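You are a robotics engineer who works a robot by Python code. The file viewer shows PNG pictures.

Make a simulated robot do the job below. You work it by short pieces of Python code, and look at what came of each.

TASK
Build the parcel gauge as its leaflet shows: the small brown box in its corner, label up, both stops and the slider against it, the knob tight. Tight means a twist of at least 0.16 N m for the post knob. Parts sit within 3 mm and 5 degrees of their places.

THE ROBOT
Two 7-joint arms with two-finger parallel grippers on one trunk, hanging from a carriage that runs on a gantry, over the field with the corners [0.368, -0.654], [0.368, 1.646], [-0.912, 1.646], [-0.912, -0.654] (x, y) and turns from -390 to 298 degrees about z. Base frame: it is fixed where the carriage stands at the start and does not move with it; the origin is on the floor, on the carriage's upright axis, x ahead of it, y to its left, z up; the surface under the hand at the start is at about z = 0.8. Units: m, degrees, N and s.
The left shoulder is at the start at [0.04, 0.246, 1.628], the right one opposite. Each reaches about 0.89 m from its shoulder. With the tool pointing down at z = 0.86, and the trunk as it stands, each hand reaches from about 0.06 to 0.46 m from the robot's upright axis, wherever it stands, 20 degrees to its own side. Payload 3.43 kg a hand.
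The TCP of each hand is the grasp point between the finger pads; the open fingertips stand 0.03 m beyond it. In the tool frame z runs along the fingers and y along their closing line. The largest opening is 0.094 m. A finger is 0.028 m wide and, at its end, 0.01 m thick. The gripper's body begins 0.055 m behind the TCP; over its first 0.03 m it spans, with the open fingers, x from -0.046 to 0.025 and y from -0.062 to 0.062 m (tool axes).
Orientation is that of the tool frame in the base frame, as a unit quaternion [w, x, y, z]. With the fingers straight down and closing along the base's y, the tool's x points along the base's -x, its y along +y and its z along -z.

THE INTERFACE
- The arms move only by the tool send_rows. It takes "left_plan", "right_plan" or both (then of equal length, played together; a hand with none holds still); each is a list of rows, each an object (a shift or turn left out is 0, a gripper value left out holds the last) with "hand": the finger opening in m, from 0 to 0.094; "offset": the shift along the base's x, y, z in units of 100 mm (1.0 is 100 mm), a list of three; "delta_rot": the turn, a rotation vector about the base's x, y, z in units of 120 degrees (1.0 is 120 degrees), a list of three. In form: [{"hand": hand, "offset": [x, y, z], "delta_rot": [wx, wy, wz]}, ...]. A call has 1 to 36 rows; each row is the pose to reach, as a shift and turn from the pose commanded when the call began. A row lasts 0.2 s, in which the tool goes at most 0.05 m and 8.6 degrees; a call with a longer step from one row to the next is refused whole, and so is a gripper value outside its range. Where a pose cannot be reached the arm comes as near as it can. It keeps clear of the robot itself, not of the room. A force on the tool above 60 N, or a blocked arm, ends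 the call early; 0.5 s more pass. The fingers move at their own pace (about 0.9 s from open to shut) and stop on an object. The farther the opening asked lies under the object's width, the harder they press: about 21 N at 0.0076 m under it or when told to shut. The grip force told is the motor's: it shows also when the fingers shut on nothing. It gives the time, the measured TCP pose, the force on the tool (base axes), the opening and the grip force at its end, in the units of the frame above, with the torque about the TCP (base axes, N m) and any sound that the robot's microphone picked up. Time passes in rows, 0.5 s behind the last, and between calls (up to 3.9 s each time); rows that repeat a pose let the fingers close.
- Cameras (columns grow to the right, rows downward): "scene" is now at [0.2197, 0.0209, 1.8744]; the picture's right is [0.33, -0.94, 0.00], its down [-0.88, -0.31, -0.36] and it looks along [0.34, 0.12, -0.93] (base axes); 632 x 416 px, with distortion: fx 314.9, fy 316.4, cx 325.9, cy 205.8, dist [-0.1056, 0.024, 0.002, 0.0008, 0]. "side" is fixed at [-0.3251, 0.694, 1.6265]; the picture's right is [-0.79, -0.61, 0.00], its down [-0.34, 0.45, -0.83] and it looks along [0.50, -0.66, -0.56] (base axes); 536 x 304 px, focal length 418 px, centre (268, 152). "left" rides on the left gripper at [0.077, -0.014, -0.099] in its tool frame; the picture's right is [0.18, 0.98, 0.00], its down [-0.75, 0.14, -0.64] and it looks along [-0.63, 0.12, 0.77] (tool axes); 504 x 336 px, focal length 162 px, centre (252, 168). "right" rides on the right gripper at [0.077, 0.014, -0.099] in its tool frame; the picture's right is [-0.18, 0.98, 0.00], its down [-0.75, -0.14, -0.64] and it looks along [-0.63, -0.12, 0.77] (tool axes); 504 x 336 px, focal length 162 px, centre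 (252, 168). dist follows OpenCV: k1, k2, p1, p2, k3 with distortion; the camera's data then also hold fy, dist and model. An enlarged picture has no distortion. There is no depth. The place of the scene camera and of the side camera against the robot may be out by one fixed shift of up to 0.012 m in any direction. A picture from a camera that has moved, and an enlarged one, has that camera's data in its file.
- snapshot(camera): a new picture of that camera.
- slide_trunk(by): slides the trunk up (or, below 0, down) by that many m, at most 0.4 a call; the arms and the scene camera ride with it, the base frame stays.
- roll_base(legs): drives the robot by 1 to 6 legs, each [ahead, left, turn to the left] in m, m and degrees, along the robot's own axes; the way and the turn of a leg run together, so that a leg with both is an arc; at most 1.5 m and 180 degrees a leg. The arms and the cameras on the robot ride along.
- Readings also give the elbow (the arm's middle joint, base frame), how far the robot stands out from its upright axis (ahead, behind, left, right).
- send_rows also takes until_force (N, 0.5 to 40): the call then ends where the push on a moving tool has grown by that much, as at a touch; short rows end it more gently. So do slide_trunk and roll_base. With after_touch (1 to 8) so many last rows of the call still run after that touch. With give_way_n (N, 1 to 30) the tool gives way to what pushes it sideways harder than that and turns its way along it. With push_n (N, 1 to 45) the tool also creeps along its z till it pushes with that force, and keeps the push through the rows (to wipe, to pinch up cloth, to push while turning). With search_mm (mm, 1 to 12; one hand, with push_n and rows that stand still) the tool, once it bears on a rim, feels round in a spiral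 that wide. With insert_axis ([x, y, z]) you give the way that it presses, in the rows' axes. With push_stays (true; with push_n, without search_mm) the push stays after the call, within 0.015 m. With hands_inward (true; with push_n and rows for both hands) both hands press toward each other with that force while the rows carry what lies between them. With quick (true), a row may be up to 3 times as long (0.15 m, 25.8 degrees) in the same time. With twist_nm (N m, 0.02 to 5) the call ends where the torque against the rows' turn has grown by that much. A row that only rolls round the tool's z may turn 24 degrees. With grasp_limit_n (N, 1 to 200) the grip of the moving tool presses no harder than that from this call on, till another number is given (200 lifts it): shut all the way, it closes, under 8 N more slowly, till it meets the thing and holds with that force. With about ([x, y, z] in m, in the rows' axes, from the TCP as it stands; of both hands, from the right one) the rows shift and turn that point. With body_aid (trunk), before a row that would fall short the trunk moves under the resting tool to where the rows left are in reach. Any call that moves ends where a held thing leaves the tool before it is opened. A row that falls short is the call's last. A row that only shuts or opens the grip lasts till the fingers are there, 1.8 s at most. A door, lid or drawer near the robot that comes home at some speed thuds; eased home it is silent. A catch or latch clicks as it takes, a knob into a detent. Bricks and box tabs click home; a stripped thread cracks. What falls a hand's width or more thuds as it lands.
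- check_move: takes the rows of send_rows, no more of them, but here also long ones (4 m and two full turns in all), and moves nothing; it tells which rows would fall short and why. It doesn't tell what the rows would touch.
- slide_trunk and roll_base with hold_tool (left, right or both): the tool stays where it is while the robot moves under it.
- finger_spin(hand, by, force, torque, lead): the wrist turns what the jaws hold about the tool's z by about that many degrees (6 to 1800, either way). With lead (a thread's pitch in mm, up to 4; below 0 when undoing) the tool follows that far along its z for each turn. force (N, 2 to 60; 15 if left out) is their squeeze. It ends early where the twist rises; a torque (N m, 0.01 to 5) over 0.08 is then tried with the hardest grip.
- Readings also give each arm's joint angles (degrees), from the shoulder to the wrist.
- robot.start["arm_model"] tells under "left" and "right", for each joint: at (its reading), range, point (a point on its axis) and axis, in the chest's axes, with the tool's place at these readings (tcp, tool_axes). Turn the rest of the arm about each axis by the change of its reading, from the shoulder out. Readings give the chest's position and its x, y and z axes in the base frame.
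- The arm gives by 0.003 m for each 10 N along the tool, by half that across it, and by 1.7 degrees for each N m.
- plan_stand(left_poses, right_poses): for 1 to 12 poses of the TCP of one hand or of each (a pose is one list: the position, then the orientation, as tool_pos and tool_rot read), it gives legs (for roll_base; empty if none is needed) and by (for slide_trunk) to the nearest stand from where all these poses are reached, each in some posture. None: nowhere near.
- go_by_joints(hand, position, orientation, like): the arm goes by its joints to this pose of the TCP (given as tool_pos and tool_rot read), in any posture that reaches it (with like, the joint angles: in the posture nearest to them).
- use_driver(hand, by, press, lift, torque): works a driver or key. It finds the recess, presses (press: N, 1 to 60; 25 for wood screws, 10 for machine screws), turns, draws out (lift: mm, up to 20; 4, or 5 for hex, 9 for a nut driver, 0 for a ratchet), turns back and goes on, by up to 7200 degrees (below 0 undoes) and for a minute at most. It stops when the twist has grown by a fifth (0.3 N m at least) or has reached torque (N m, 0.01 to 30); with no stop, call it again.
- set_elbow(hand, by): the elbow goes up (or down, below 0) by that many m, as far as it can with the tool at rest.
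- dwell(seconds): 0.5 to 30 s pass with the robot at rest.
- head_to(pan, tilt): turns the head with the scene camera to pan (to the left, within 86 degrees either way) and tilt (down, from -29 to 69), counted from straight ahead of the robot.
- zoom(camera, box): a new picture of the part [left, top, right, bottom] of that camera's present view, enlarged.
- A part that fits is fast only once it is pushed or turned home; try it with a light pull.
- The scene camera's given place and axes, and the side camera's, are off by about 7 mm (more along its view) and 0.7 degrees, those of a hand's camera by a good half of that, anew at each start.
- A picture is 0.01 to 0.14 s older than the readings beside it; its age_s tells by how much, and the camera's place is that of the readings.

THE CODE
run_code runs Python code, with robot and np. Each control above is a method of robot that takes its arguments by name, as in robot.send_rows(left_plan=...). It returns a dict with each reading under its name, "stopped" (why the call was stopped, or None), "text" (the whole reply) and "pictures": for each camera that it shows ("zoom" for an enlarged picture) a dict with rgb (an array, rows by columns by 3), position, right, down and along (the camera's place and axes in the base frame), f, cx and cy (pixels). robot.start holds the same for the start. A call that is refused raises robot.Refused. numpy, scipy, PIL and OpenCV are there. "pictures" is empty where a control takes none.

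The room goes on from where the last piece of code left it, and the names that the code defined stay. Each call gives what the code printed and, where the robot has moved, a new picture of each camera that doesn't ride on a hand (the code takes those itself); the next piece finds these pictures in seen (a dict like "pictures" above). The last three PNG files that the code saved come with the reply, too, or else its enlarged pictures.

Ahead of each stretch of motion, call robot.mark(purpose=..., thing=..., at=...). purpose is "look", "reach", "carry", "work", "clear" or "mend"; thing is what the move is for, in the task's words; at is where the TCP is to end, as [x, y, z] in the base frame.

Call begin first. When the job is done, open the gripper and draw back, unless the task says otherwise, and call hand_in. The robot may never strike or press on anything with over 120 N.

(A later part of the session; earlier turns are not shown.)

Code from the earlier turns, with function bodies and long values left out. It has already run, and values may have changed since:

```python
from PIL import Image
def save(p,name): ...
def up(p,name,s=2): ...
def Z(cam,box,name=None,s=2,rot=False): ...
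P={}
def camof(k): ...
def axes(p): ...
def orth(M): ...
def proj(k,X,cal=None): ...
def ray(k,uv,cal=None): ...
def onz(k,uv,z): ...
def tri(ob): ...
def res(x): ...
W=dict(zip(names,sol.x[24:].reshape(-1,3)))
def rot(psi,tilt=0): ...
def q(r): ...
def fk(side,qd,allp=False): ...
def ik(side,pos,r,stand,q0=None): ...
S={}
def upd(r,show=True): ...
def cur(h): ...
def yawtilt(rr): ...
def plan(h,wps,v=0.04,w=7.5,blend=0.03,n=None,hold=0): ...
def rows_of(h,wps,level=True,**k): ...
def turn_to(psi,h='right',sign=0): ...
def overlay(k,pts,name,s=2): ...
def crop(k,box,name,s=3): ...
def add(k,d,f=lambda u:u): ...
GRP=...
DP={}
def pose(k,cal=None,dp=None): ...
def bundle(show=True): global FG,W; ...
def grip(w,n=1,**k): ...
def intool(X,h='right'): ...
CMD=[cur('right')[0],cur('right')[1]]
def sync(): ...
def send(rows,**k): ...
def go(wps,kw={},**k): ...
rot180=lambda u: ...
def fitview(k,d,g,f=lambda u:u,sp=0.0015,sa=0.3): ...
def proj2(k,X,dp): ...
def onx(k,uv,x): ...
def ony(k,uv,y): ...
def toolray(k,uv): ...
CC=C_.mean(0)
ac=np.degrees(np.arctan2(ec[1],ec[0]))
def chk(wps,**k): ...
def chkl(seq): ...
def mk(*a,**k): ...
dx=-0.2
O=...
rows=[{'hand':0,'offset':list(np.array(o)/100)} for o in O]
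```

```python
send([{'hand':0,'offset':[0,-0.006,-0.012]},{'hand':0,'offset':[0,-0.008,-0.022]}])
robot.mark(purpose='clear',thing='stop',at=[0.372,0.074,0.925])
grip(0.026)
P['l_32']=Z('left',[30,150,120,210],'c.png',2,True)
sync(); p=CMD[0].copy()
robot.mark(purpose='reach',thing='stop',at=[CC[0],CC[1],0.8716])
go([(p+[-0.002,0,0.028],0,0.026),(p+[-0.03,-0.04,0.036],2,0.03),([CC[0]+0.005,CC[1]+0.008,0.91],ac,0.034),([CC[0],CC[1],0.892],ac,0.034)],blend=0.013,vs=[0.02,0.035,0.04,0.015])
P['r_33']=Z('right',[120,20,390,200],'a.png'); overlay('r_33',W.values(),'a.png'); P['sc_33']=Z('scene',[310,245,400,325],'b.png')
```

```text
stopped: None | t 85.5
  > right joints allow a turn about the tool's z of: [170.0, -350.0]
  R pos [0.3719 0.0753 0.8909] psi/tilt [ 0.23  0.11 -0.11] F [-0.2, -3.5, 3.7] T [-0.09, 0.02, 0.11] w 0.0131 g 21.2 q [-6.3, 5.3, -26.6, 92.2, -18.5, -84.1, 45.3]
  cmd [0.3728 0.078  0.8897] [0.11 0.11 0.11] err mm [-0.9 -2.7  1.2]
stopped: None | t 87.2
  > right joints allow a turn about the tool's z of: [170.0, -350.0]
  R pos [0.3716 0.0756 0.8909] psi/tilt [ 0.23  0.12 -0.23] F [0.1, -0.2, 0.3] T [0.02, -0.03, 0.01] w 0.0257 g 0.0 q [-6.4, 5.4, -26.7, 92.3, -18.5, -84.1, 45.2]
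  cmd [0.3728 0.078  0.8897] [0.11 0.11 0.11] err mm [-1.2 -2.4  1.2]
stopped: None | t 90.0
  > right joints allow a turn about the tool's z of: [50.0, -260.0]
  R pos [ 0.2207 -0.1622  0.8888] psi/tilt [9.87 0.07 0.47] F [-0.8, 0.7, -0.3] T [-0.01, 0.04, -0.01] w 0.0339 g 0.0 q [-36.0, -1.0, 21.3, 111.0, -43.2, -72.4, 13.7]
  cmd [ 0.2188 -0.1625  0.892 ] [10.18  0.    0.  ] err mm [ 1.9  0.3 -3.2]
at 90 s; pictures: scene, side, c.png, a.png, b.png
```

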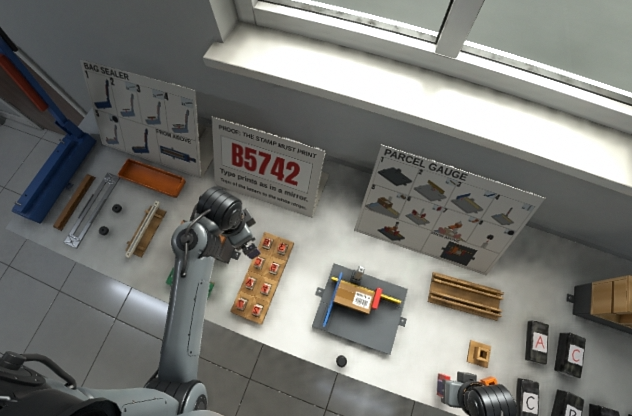

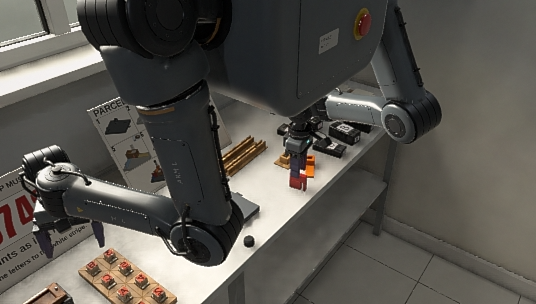

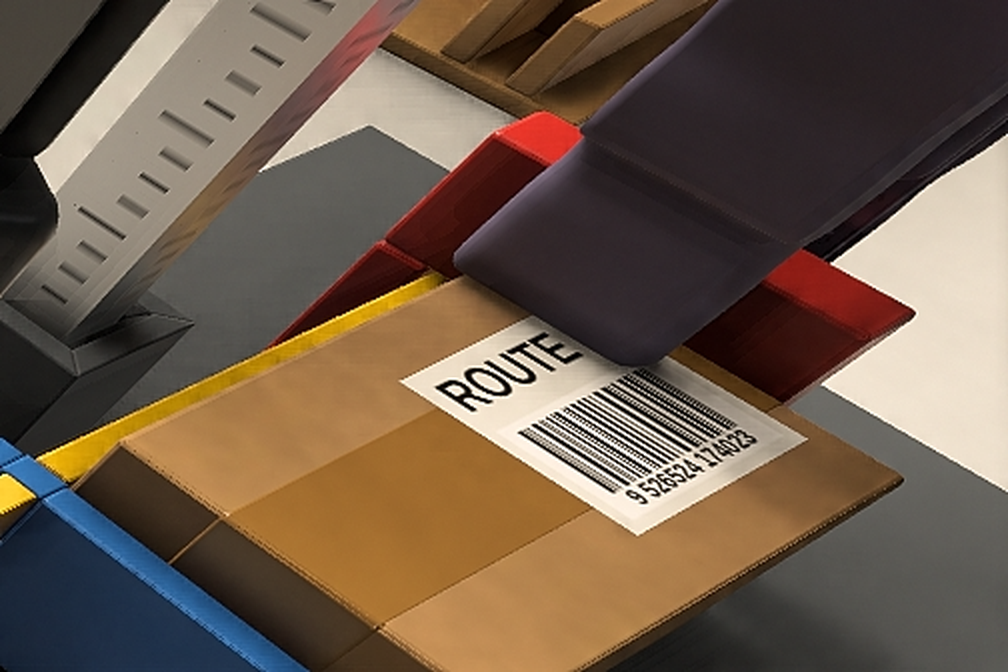

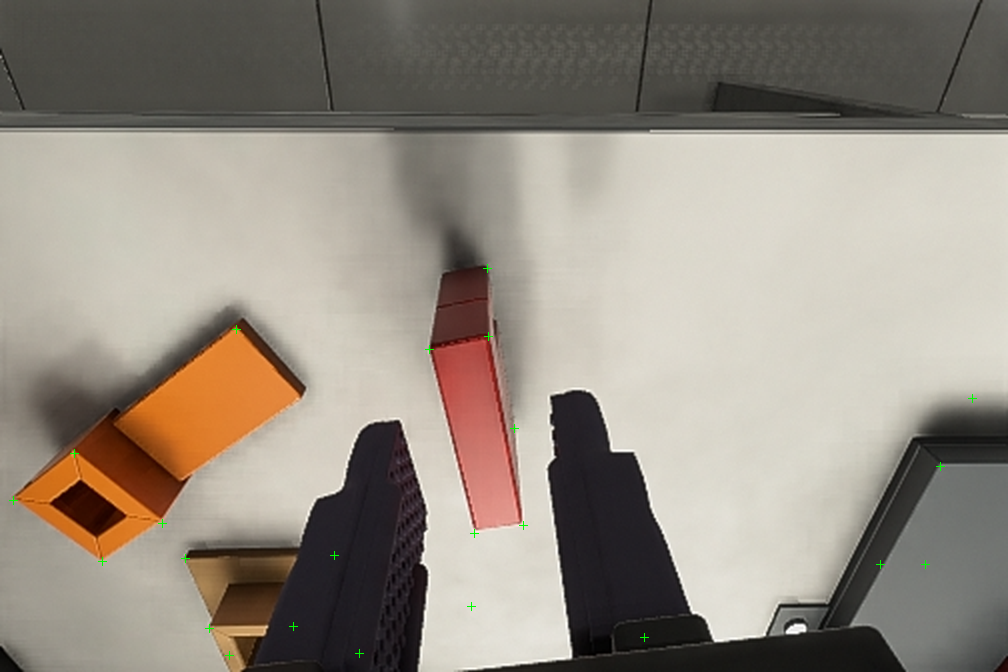

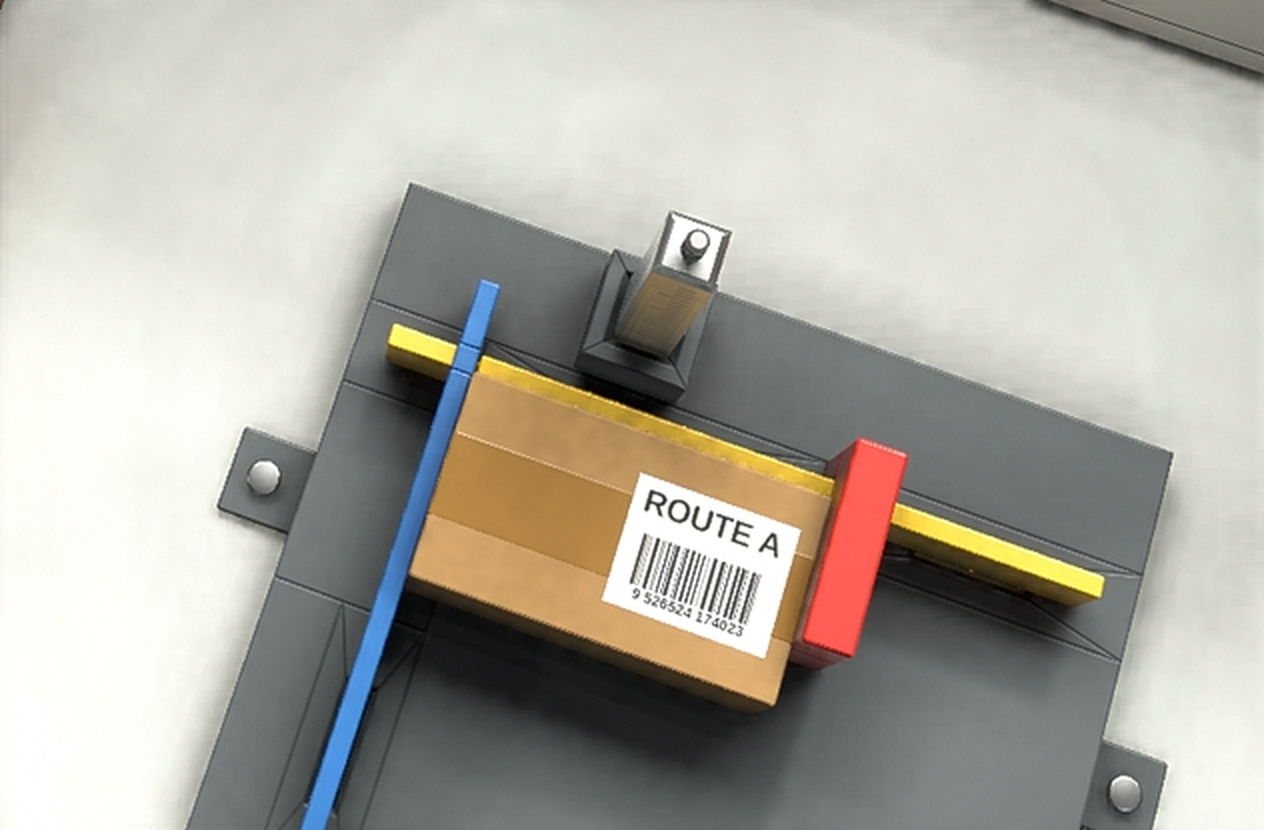

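```python
P['r_33b']=Z('right',[118,95,218,175],'a.png'); GRP['r_33']=GRP['r_33b']='33'
fitview('sc_33',{'B_FL':(410,183),'B_FR':(1172,453),'S1':(1141,575),'S2':(1118,659),'S7':(371,300),'S8':(342,380),'K2':(615,249),'K3':(581,351),'K4':(686,391)},'33s')
print('blue',[onz('sc_33',u,0.8459) for u in [(481,280),(500,284),(304,818),(328,828)]])
print('box',[onz('sc_33',u,0.8566) for u in [(478,373),(775,706),(411,577)]])
print('stop',[onz('sc_33',u,0.8713) for u in [(860,438),(908,453),(855,657),(803,641)]])
CMD[0]=cur('right')[0]+[0.0003,0,0]
go([([CC[0],CC[1],0.8716],ac,0.024)],v=0.015)
grip(0.0)
P['r_34']=Z('right',[180,60,330,160],'b.png')
if 0.010<S['right_grip_width']<0.016:
    TS=np.array([0.310,0.1838-0.0151,0.924])
    robot.mark(purpose='carry',thing='stop',at=[0.321,TS[1],0.890])
    p=CMD[0].copy()
    go([(p+[0,0,0.022],ac,0),(p+[0.03,0.03,0.055],0,0),([0.295,0.03,0.94],-45,0),(TS+[0,-0.004,0.014],-89,0),(TS,-90,0)],blend=0.013,vs=[0.02,0.03,0.04,0.04,0.007],hold=1)
    P['r_35']=Z('right',[180,60,330,160],'b.png'); P['l_35']=Z('left',[10,100,100,175],'c.png',2,True)
```

```text
sc_33 shift mm [ 0.1 -0.  -0.5] turn [-0.01 -0.    0.  ] res [0.6 0.1 1.3 1.3 0.9 0.5 0.5 1.7 2.2]
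blue [array([0.4085, 0.1875, 0.8459]), array([0.4093, 0.1823, 0.8459]), array([0.2623, 0.1868, 0.8459]), array([0.2621, 0.1802, 0.8459])]
box [array([0.3829, 0.1804, 0.8566]), array([0.3285, 0.081 , 0.8566]), array([0.3273, 0.1802, 0.8566])]
stop [array([0.3985, 0.0807, 0.8713]), array([0.399 , 0.0678, 0.8713]), array([0.3455, 0.0668, 0.8713]), array([0.3448, 0.0804, 0.8713])]
stopped: None | t 91.4
  > right joints allow a turn about the tool's z of: [50.0, -260.0]
  R pos [ 0.2168 -0.1614  0.8733] psi/tilt [9.87 0.19 0.48] F [-0.7, 0.2, -0.3] T [-0.01, 0.02, 0.03] w 0.0287 g 0.1 q [-36.6, 2.2, 17.9, 108.1, -38.5, -69.4, 13.4]
  cmd [ 0.2188 -0.1625  0.8716] [10.18  0.    0.  ] err mm [-2.   1.1  1.7]
stopped: None | t 92.0
  > right joints allow a turn about the tool's z of: [50.0, -260.0]
  R pos [ 0.2168 -0.1613  0.8732] psi/tilt [9.87 0.19 0.48] F [-0.7, -0.1, 0.2] T [0.01, -0.01, -0.01] w 0.0131 g 20.5 q [-36.6, 2.2, 17.9, 108.1, -38.5, -69.4, 13.4]
  cmd [ 0.2188 -0.1625  0.8716] [10.18  0.    0.  ] err mm [-2.   1.2  1.6]
stopped: None | t 96.3
  > right joints allow a turn about the tool's z of: [110.0, -360.0]
  R pos [0.3084 0.1686 0.926 ] psi/tilt [-90.     0.08   0.24] F [0.2, -0.6, -0.1] T [-0.02, 0.03, -0.01] w 0.0131 g 21.0 q [-4.6, 6.2, -52.9, 97.5, 21.8, -89.6, 121.3]
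  cmd [0.31   0.1687 0.924 ] [-90.   0.   0.] err mm [-1.6 -0.1  2. ]
at 96 s; pictures: scene, side, a.png, b.png, c.png
```

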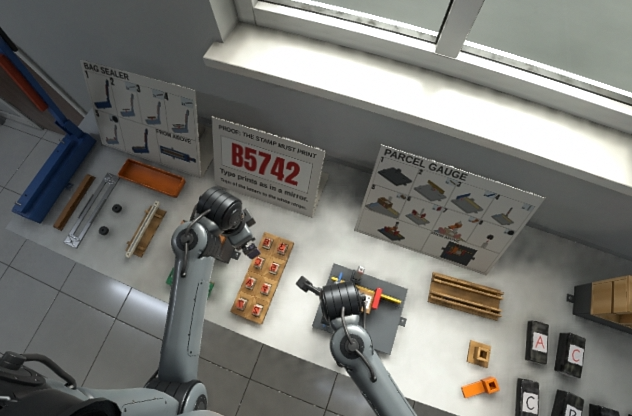

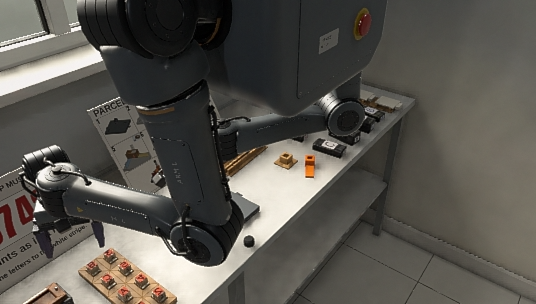

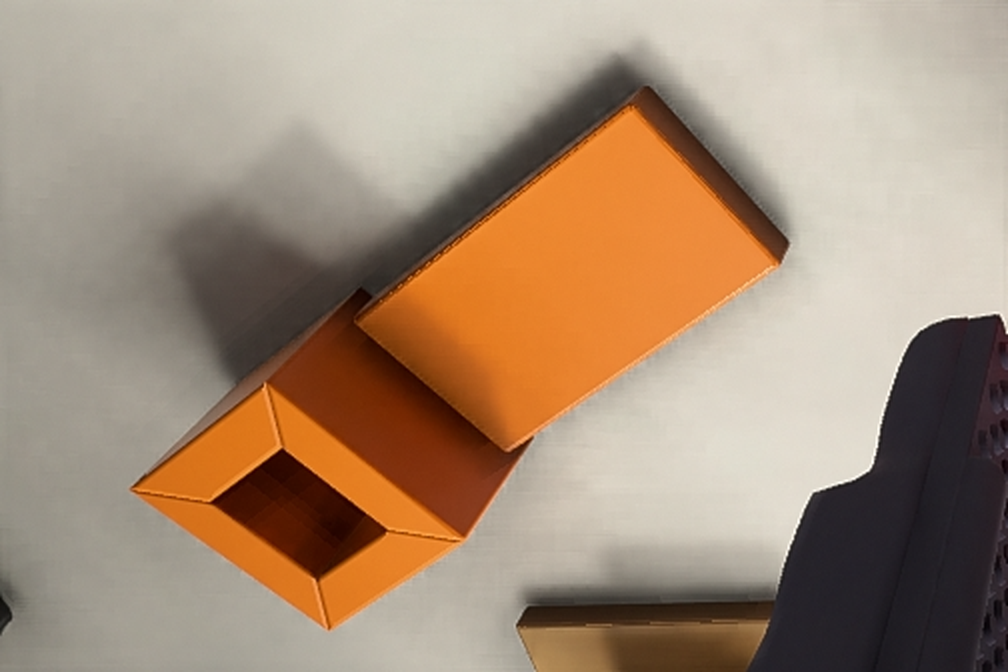

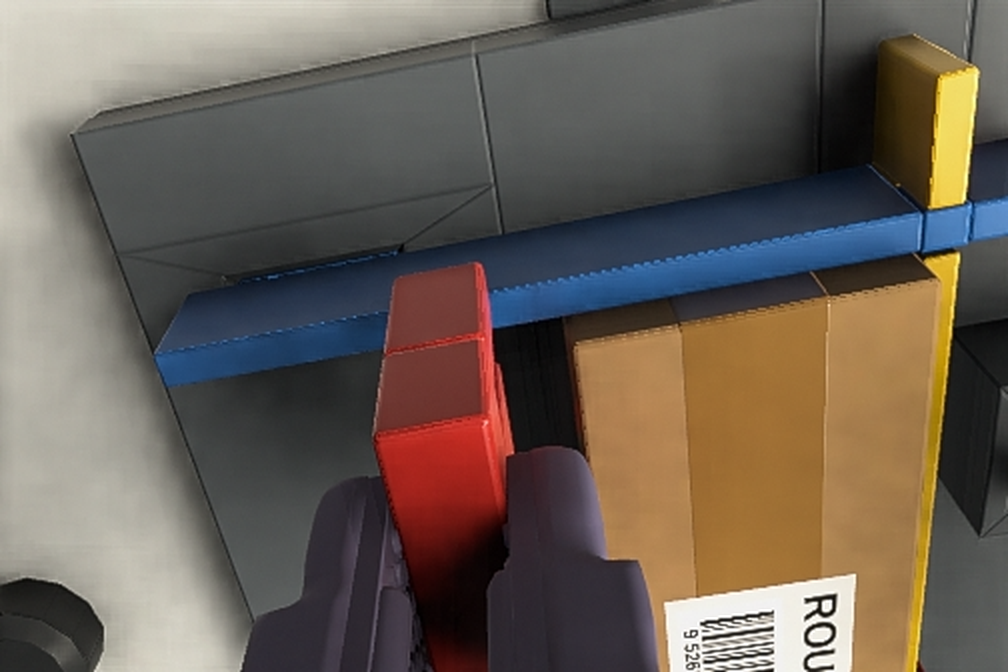

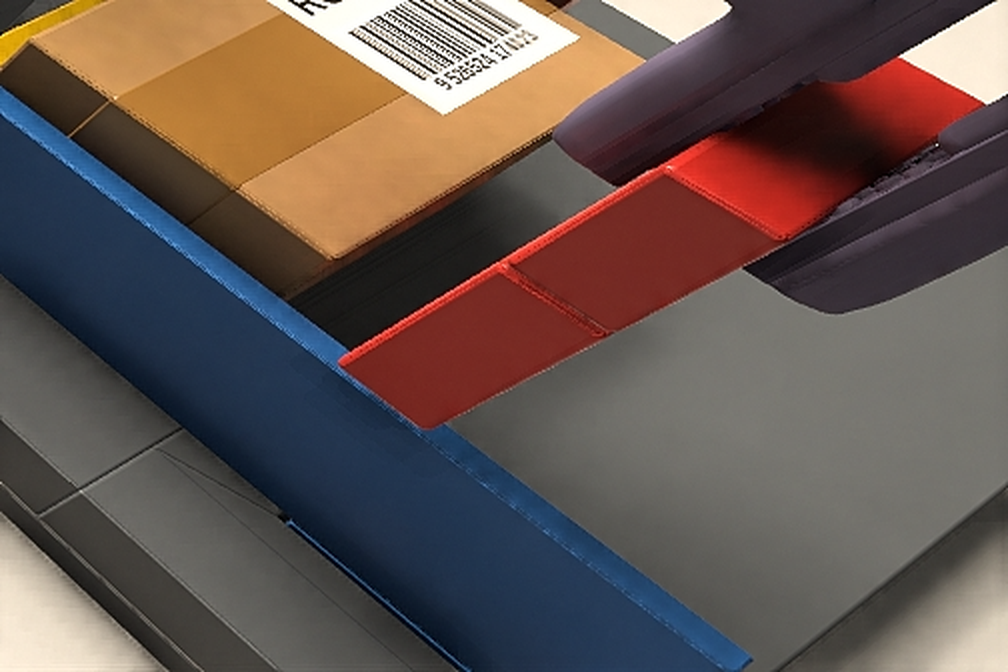

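```python
GRP['l_35']='5'
fitview('r_35',{'B_NL':(72,135),'S11':(118,255),'K4':(982,536)},'35',sp=0.001,sa=0.15)
for a,b in [((481,261),(337,361)),((394,276),(426,432)),((487,418),(667,166)),((374,435),(784,240))]: print(tri({'r_35':a,'l_35':rot180(b)}))
print('blue outer r',[onz('r_35',u,0.8459) for u in [(154,354),(500,289),(920,214)]]); print('blue inner r',[onz('r_35',u,0.8459) for u in [(166,387),(500,328),(920,251)]])
print('blue near end',tri({'r_35':(166,387),'l_35':rot180((753,661))}))
print('blue l',[onz('l_35',rot180(u),0.8459) for u in [(0,104),(0,86),(725,668),(753,661)]])
print('box corner',tri({'r_35':(575,343),'l_35':rot180((331,259))}))
```

```text
r_35 shift mm [ 1.4 -0.5 -0.2] turn [-0.03 -0.1  -0.  ] res [0.4 0.3 0.2]
[0.3152 0.1943 0.8534]
[0.3017 0.1943 0.853 ]
[0.3154 0.1937 0.9075]
[0.3023 0.1939 0.9074]
blue outer r [array([0.2591, 0.1868, 0.8459]), array([0.3171, 0.1873, 0.8459]), array([0.3824, 0.1874, 0.8459])]
blue inner r [array([0.2591, 0.181 , 0.8459]), array([0.3161, 0.1812, 0.8459]), array([0.3828, 0.1818, 0.8459])]
blue near end [0.2589 0.181  0.8459]
blue l [array([0.3773, 0.185 , 0.8459]), array([0.3804, 0.1808, 0.8459]), array([0.26  , 0.1859, 0.8459]), array([0.2588, 0.181 , 0.8459])]
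box corner [0.3276 0.1814 0.8583]
at 96 s; pictures: none, as the robot has not moved
```

```python
send([{'hand':0,'offset':[0.005,0.012,-0.015]},{'hand':0,'offset':[0.01,0.016,-0.035]},{'hand':0,'offset':[0.01,0.016,-0.045]}])
P['r_36']=Z('right',[210,80,285,130],'b.png'); P['l_36']=Z('left',[30,110,90,150],'c.png',2,True); GRP['l_36']='5'
```

```text
stopped: None | t 97.3
  > right joints allow a turn about the tool's z of: [110.0, -360.0]
  R pos [0.3106 0.1707 0.9206] psi/tilt [-90.     0.08   0.24] F [-0.5, 0.3, 0.5] T [0.05, 0.01, -0.01] w 0.0131 g 21.3 q [-4.6, 5.6, -52.5, 96.3, 21.7, -88.8, 121.0]
  cmd [0.311  0.1703 0.9195] [-90.   0.   0.] err mm [-0.4  0.4  1.1]
at 97 s; pictures: scene, side, b.png, c.png
```

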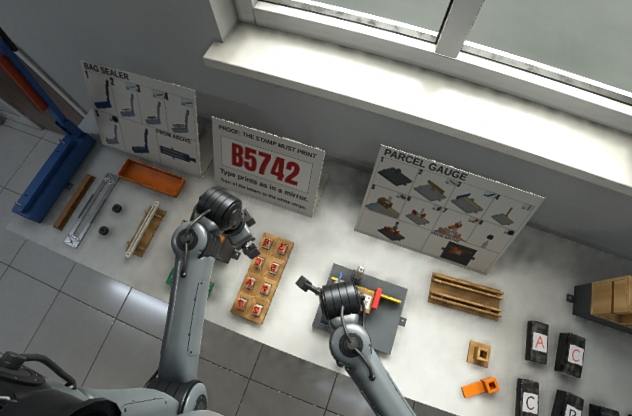

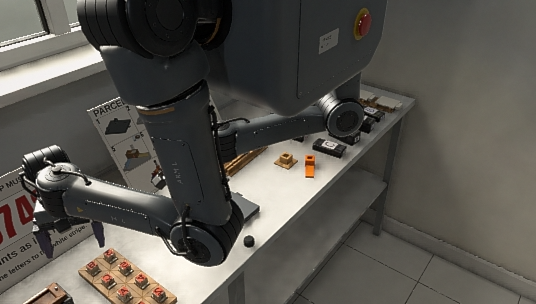

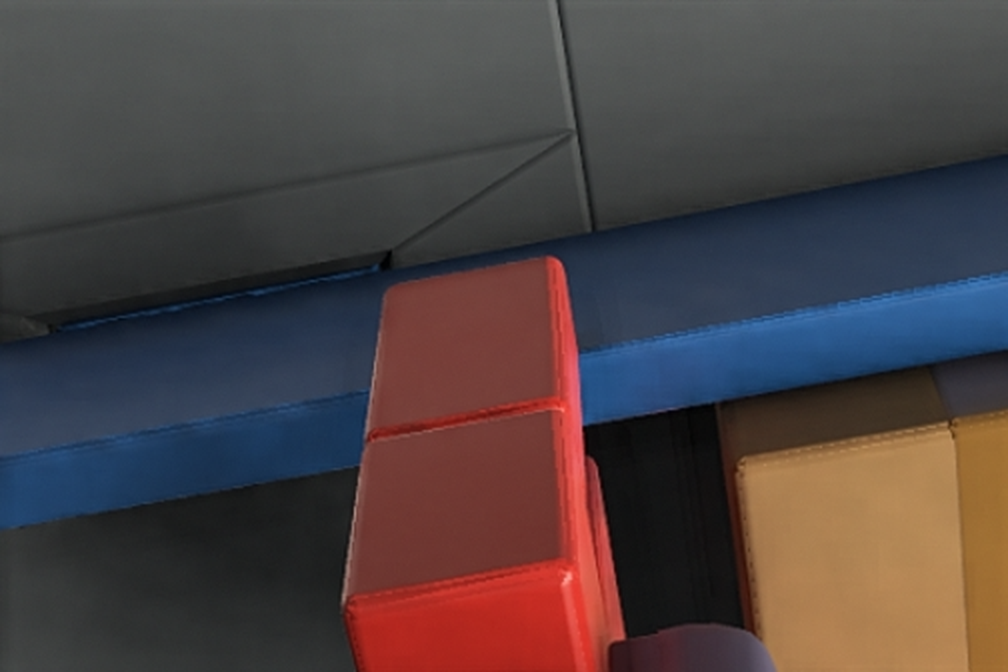

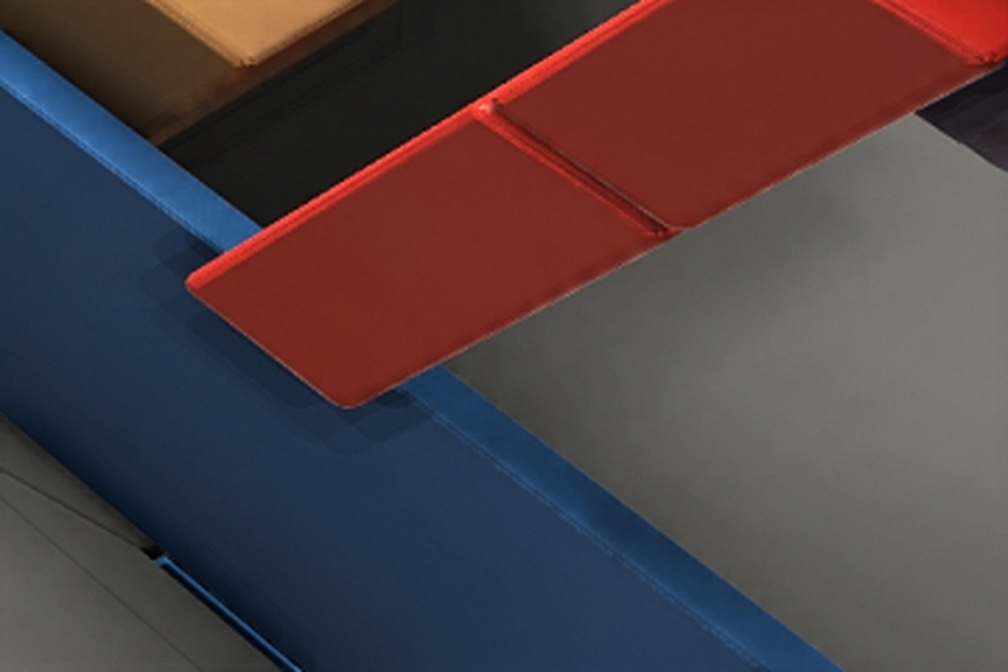

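```python
GRP['r_36']='36'; DP[('r','36')]=DP[('r','35')].copy()
for a,b in [((558,254),(182,286)),((385,287),(344,411))]: print(tri({'r_36':a,'l_36':rot180(b)}),onz('r_36',a,0.848))
print('blue outer r',[onz('r_36',u,0.8459) for u in [(366,393),(582,351)]],'inner',[onz('r_36',u,0.8459) for u in [(360,467),(586,425)]])
print('blue l',[onz('l_36',rot180(u),0.8459) for u in [(220,252),(262,228),(407,385),(443,364)]])
print('box',onz('r_36',(738,460),0.8575))
```

```text
[0.3171 0.1947 0.8469] [0.3182 0.1951 0.848 ]
[0.3037 0.1945 0.8469] [0.3048 0.195  0.848 ]
blue outer r [array([0.3013, 0.1866, 0.8459]), array([0.3188, 0.1869, 0.8459])] inner [array([0.2994, 0.1808, 0.8459]), array([0.3181, 0.181 , 0.8459])]
blue l [array([0.3167, 0.1866, 0.8459]), array([0.3166, 0.1806, 0.8459]), array([0.3017, 0.1854, 0.8459]), array([0.3016, 0.1804, 0.8459])]
box [0.3296 0.1808 0.8575]
at 97 s; pictures: none, as the robot has not moved
```

```python
dy=0.6
O=[(0,dy,-1),(0,dy,-4),(0,dy,-9),(0,dy,-14),(0,dy,-19),(1,dy,-24),(3,dy,-28.5),(6,dy,-29.8),(9,dy,-29.8),(11,dy,-29.8),(12.2,dy,-29.8),(13.2,dy,-29.8)]
rows=[{'hand':0,'offset':list(np.array(o)/100)} for o in O]
send(rows,until_force=4)
P['r_37']=Z('right',[180,60,330,160],'b.png'); P['l_37']=Z('left',[20,105,110,180],'c.png',2,True)
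```

```text
stopped: None | t 100.0
  > right joints allow a turn about the tool's z of: [90.0, -360.0]
  R pos [0.322  0.1712 0.8905] psi/tilt [-89.92   0.08  -0.08] F [-3.4, -0.2, 0.5] T [-0.02, 0.14, -0.04] w 0.0131 g 21.5 q [-4.7, 2.3, -48.8, 89.3, 20.1, -84.1, 118.7]
  cmd [0.3242 0.1709 0.8897] [-90.   0.   0.] err mm [-2.2  0.3  0.8]
at 100 s; pictures: scene, side, b.png, c.png
```

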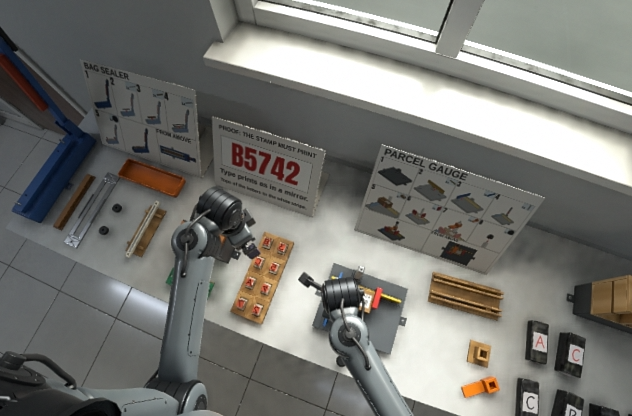

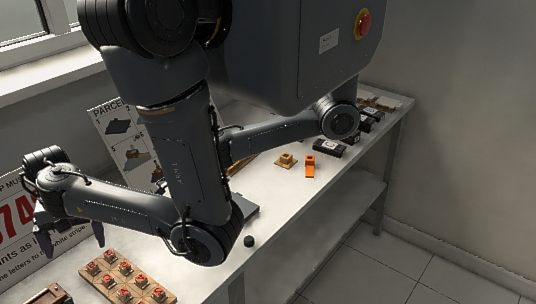

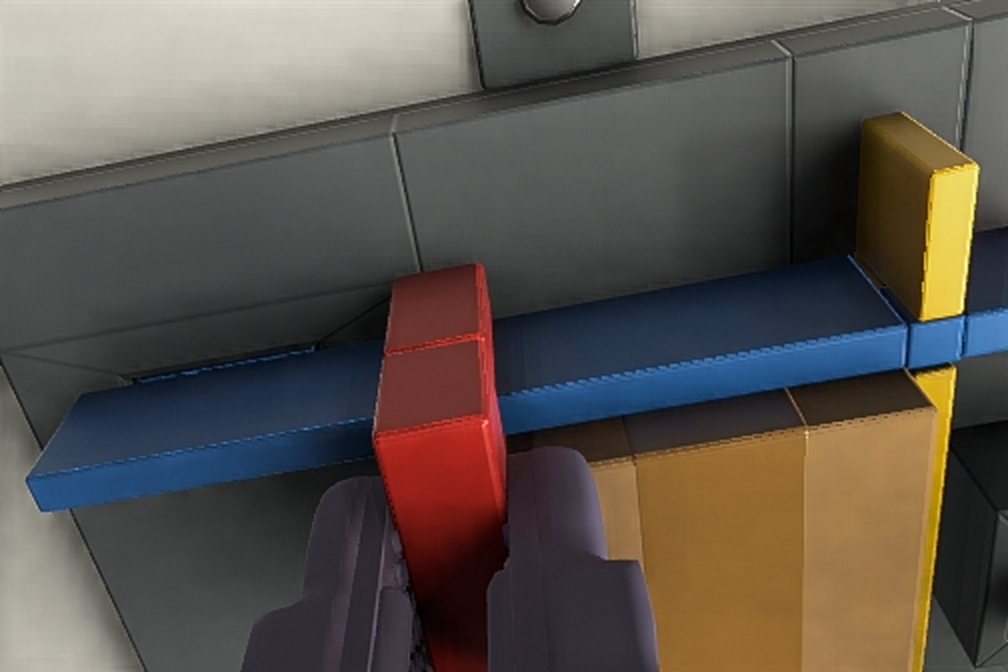

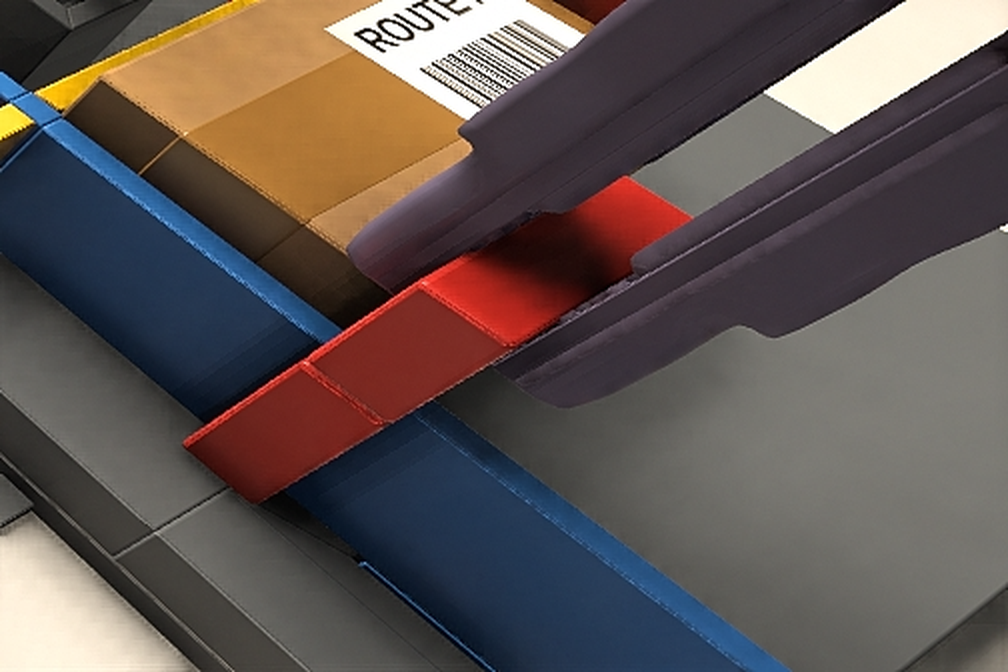

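```python
fitview('r_33',{'C4':(489,335),'C3':(431,349),'C1':(521,522),'C2':(473,530),'B_NR':(941,462),'H4':(184,557)},'33')
OS={'O4':{'r_33b':(265,383),'sc_stops':(1026,592),'sd_post':(795,396)},'O3':{'r_33b':(130,489),'sc_stops':(1136,562),'sd_post':(795,349)},'O2':{'r_33b':(329,630),'sc_stops':(1096,438),'sd_post':(713,347)},'O1':{'r_33b':(462,540),'sd_post':(710,394)},'OT':{'r_33b':(634,105),'sd_stops':(883,125)}}
OO={n:tri(o) for n,o in OS.items()}; print(OO)
zt=np.mean([OO['O%d'%i][2] for i in (1,2,3,4)]); Hh=np.array([onz('r_33b',u,zt) for u in [(283,450),(213,501),(317,578),(386,531)]]); print(Hh,[np.linalg.norm(Hh[i]-Hh[i-1]) for i in range(4)])
OC=np.mean([OO['O%d'%i] for i in (1,2,3,4)],0); eo=(OO['O1']+OO['O4']-OO['O2']-OO['O3'])/2; ao=np.degrees(np.arctan2(eo[1],eo[0])); print(OC,Hh.mean(0),ao,np.linalg.norm(eo))
tt=[onz('r_33b',u,0.8052) for u in [(634,105),(356,323),(779,264),(508,450)]]; print(tt,np.degrees(np.arctan2(*(tt[0]-tt[1]+tt[2]-tt[3])[[1,0]])))
send([{'hand':0,'offset':[-0.008,0,-0.008]},{'hand':0,'offset':[-0.011,0,-0.014]}])
robot.mark(purpose='clear',thing='stop',at=[0.322,0.171,0.925])
grip(0.026)
p=CMD[0].copy()
robot.mark(purpose='reach',thing='slider',at=[OC[0],OC[1],0.848])
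go([(p+[-0.001,0,0.03],-90,0.026),(p+[-0.015,-0.05,0.04],-86,0.03),([OC[0],OC[1]+0.015,0.895],ao-180,0.05),([OC[0],OC[1],0.872],ao-180,0.05)],blend=0.013,vs=[0.02,0.035,0.045,0.014])
P['r_38']=Z('right',[160,30,370,190],'a.png'); overlay('r_38',list(OO.values())+[W['H3'],W['H4']],'a.png'); P['sc_38']=Z('scene',[310,245,400,335],'b.png'); P['l_38']=Z('left',[0,90,150,250],'c.png',2,True)
```

```text
r_33 shift mm [ 0.3 -0.3 -0.1] turn [ 0.2  -0.05 -0.06] res [  1.3   3.    2.7   2.1   1.7 149.7]
{'O4': array([ 0.2365, -0.286 ,  0.8257]), 'O3': array([ 0.2537, -0.3128,  0.8253]), 'O2': array([ 0.2805, -0.2959,  0.8246]), 'O1': array([ 0.264 , -0.2697,  0.8241]), 'OT': array([ 0.2056, -0.2339,  0.8072])}
[[ 0.247  -0.2882  0.825 ]
 [ 0.2556 -0.3018  0.825 ]
 [ 0.2698 -0.2929  0.825 ]
 [ 0.2612 -0.2794  0.825 ]] [np.float64(0.01668039838858492), np.float64(0.016086832296382088), np.float64(0.01676817106397958), np.float64(0.016089497695947422)]
[ 0.2587 -0.2911  0.825 ] [ 0.2584 -0.2906  0.825 ] 122.44884520514682 0.031425705109342776
[array([ 0.2063, -0.2347,  0.8052]), array([ 0.2379, -0.2836,  0.8052]), array([ 0.229 , -0.2201,  0.8052]), array([ 0.2601, -0.2687,  0.8052])] 122.76339766352503
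stopped: None | t 100.6
  > right joints allow a turn about the tool's z of: [90.0, -360.0]
  R pos [0.3209 0.1715 0.8902] psi/tilt [-89.92   0.08   0.08] F [-1.7, -0.7, 3.3] T [0.04, 0.07, -0.01] w 0.013 g 21.1 q [-4.8, 2.4, -49.0, 89.2, 20.3, -83.8, 118.8]
  cmd [0.3231 0.1709 0.8883] [-90.   0.   0.] err mm [-2.2  0.6  1.9]
stopped: None | t 101.6
  > right joints allow a turn about the tool's z of: [90.0, -360.0]
  R pos [0.3213 0.1715 0.8897] psi/tilt [-90.     0.     0.16] F [0.9, -0.3, -0.5] T [-0.02, -0.01, 0.03] w 0.0259 g 0.0 q [-4.8, 2.4, -48.9, 89.2, 20.3, -83.7, 118.7]
  cmd [0.3231 0.1709 0.8883] [-90.   0.   0.] err mm [-1.8  0.6  1.4]
stopped: None | t 105.3
  > right joints allow a turn about the tool's z of: [60.0, -320.0]
  R pos [ 0.2563 -0.2901  0.8724] psi/tilt [-57.54  -0.04   0.41] F [0.1, -0.1, -0.4] T [0.01, 0.02, -0.01] w 0.0496 g 0.1 q [-16.1, -7.5, 48.2, 96.7, -37.4, -77.7, 46.0]
  cmd [ 0.2587 -0.2911  0.872 ] [-57.55   0.     0.  ] err mm [-2.4  1.   0.4]
at 105 s; pictures: scene, side, a.png, b.png, c.png
```

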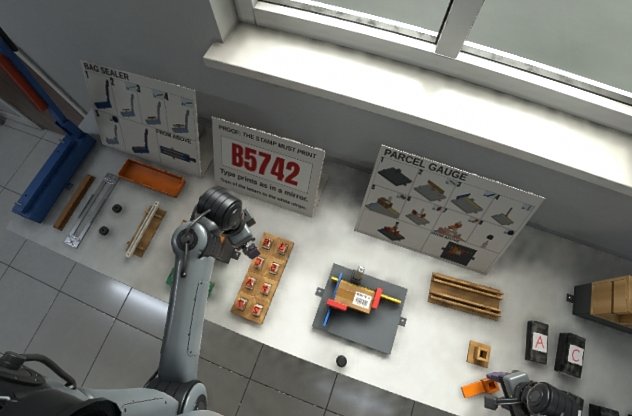

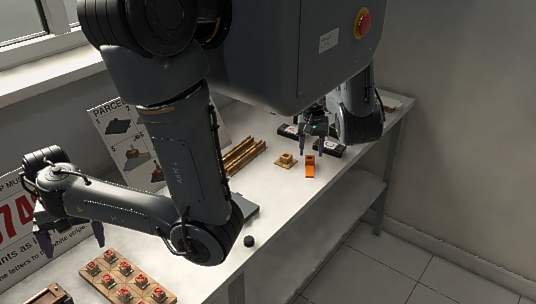

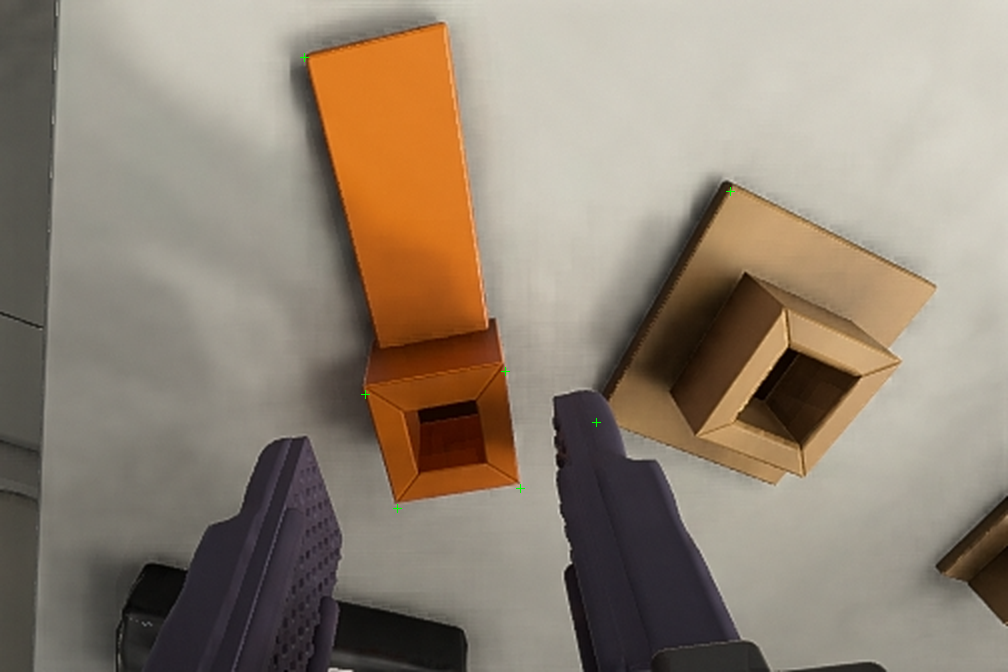

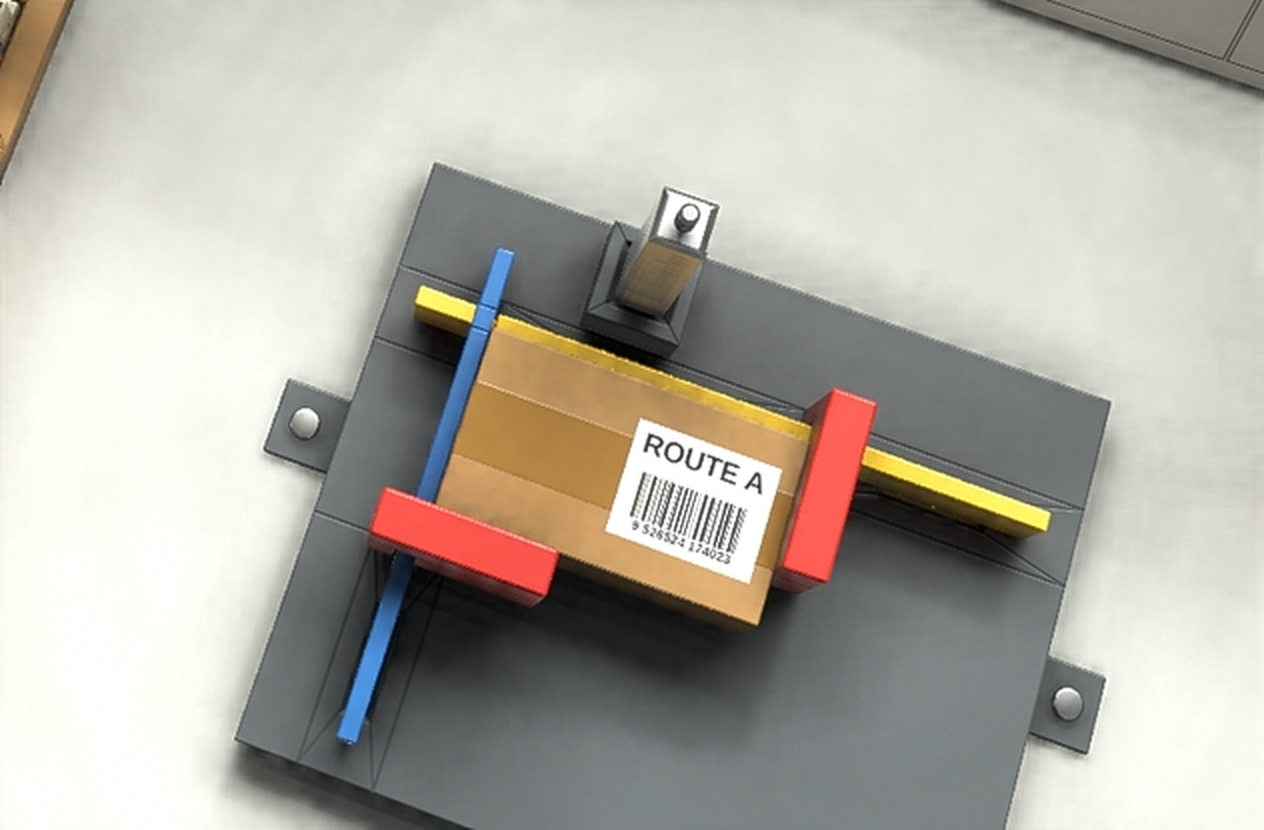

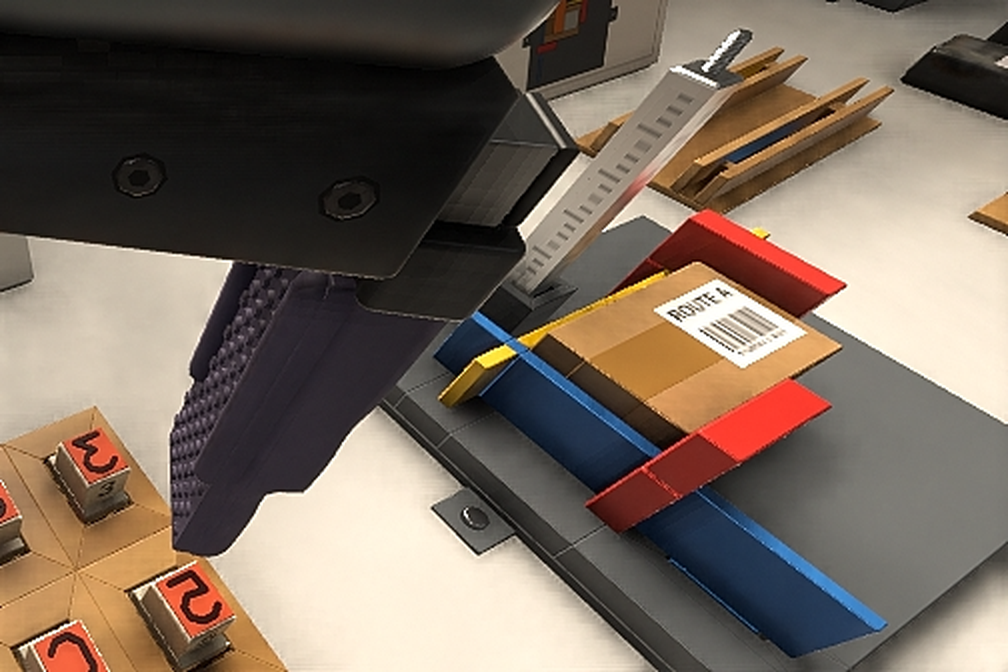

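```python
GRP['l_38']='5'
fitview('sc_38',{'B_FL':(434,163),'B_FR':(1110,402),'S1':(1082,511),'S2':(1061,585),'S7':(399,266),'S8':(374,337),'B_NL':(235,739),'K2':(616,222),'K3':(586,312),'K4':(678,346)},'38s')
ST=tri({'sc_38':(688,214),'l_38':rot180((742,36))}); print('stud top',ST)
PTc=[tri({'sc_38':a,'l_38':rot180(b)}) for a,b in [((665,187),(668,69)),((651,238),(722,88)),((706,256),(745,80))]]; print(PTc)
print('post top centre',np.mean([onz('sc_38',u,0.9455) for u in [(665,187),(720,205),(706,256),(651,238)]],0))
print('stop2',[onz('sc_38',u,0.8713) for u in [(384,488),(558,551),(544,596),(369,531)]])
Q=np.array([onz('r_38',u,0.8255) for u in [(364,386),(503,363),(520,482),(396,503)]]); OC2=Q.mean(0); print(Q,OC2)
t=[onz('r_38',u,0.8052) for u in [(307,57),(379,348),(446,23),(489,329)]]; ao2=np.degrees(np.arctan2(*(t[0]-t[1]+t[2]-t[3])[[1,0]])); print(ao2)
CMD[0]=CMD[0]+[-0.002,0.0008,0.0008]
go([([OC2[0],OC2[1],0.8472],ao2-180,0.042)],v=0.015)
grip(0.0)
P['r_39']=Z('right',[180,60,330,160],'a.png'); P['sd_39']=Z('side',[285,135,340,185],'b.png')
```

```text
sc_38 shift mm [ 0.1 -0.  -0.4] turn [-0.02 -0.    0.03] res [0.4 0.6 1.7 1.2 1.  0.3 0.1 0.8 1.  0.7]
stud top [0.4144 0.141  0.9586]
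[array([0.4228, 0.1485, 0.9444]), array([0.4069, 0.1479, 0.9455]), array([0.4075, 0.1321, 0.9445])]
post top centre [0.4157 0.1405 0.9455]
stop2 [array([0.3274, 0.1964, 0.8713]), array([0.3277, 0.1431, 0.8713]), array([0.3146, 0.1431, 0.8713]), array([0.3146, 0.1966, 0.8713])]
[[ 0.2356 -0.2844  0.8255]
 [ 0.2623 -0.2676  0.8255]
 [ 0.2795 -0.2938  0.8255]
 [ 0.2529 -0.3114  0.8255]] [ 0.2576 -0.2893  0.8255]
122.60158836980042
stopped: None | t 107.0
  > right joints allow a turn about the tool's z of: [70.0, -320.0]
  R pos [ 0.2569 -0.2885  0.8468] psi/tilt [-57.49  -0.19   0.37] F [0.5, -0.6, 0.0] T [0.0, 0.01, 0.01] w 0.046 g 0.1 q [-17.5, -4.5, 43.6, 91.5, -33.1, -72.9, 46.3]
  cmd [ 0.2576 -0.2893  0.8472] [-57.4   0.    0. ] err mm [-0.7  0.8 -0.4]
stopped: None | t 107.6
  > right joints allow a turn about the tool's z of: [70.0, -320.0]
  R pos [ 0.2569 -0.2885  0.8469] psi/tilt [-57.49  -0.19   0.37] F [0.2, -0.5, 0.3] T [0.0, 0.01, 0.02] w 0.0311 g 21.2 q [-17.5, -4.5, 43.6, 91.5, -33.1, -72.9, 46.3]
  cmd [ 0.2576 -0.2893  0.8472] [-57.4   0.    0. ] err mm [-0.7  0.8 -0.3]
at 108 s; pictures: scene, side, a.png, b.png
```

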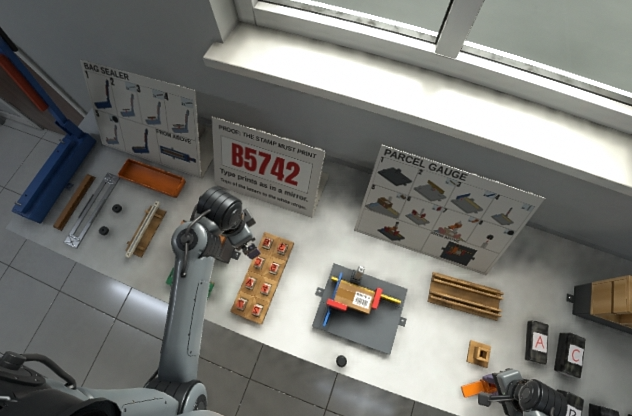

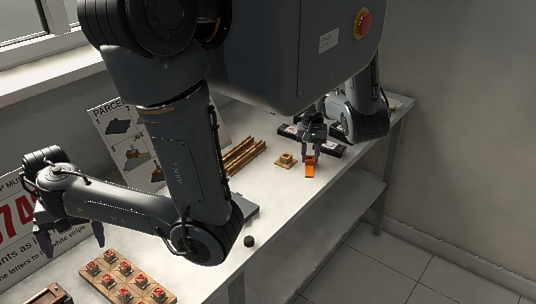

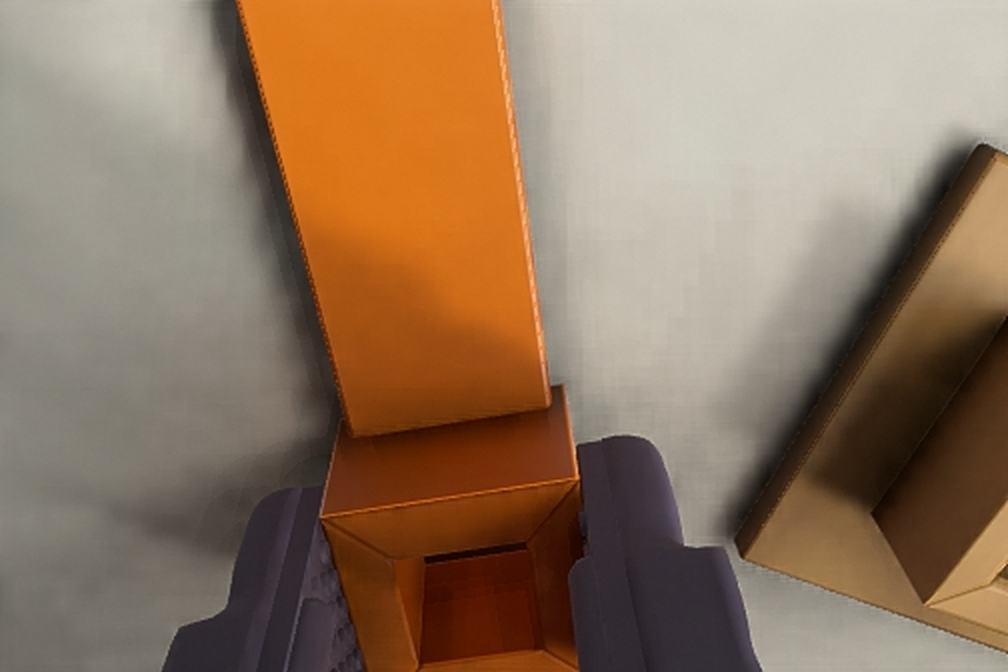

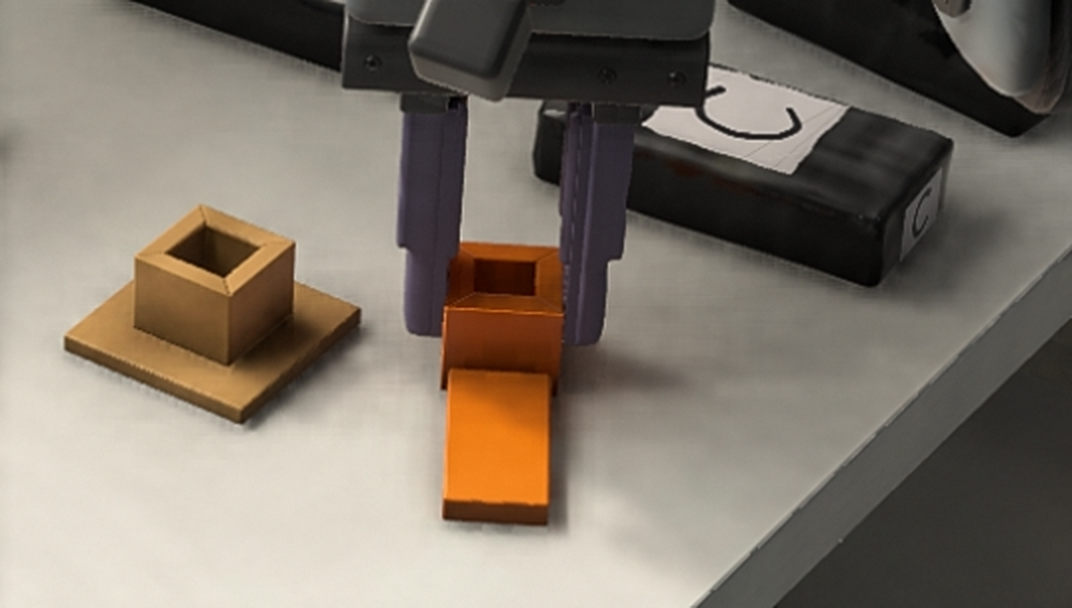

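```python
PX=np.array([0.4152,0.1405])
robot.mark(purpose='carry',thing='slider',at=[PX[0],PX[1],0.906])
p=CMD[0].copy()
go([(p+[0,0,0.03],ao2-180,0),(p+[0.05,0.10,0.10],-45,0),([PX[0]-0.008,PX[1]-0.045,1.018],-1,0),([PX[0],PX[1],1.016],0,0),([PX[0],PX[1],0.999],0,0)],blend=0.013,vs=[0.025,0.04,0.045,0.02,0.007],hold=1)
P['r_40']=Z('right',[180,60,330,160],'a.png'); P['l_40']=Z('left',[0,190,75,250],'b.png',2,True); GRP['l_40']='5'
```

```text
stopped: None | t 114.0
  > right joints allow a turn about the tool's z of: [10.0, -360.0]
  R pos [0.4146 0.1395 0.9987] psi/tilt [0.   0.   0.23] F [0.0, 0.2, -0.5] T [0.0, -0.01, 0.01] w 0.0311 g 21.0 q [66.8, 12.8, -101.7, 90.7, -72.9, -22.7, 166.7]
  cmd [0.4152 0.1405 0.999 ] [0. 0. 0.] err mm [-0.6 -1.  -0.3]
at 114 s; pictures: scene, side, a.png, b.png
```

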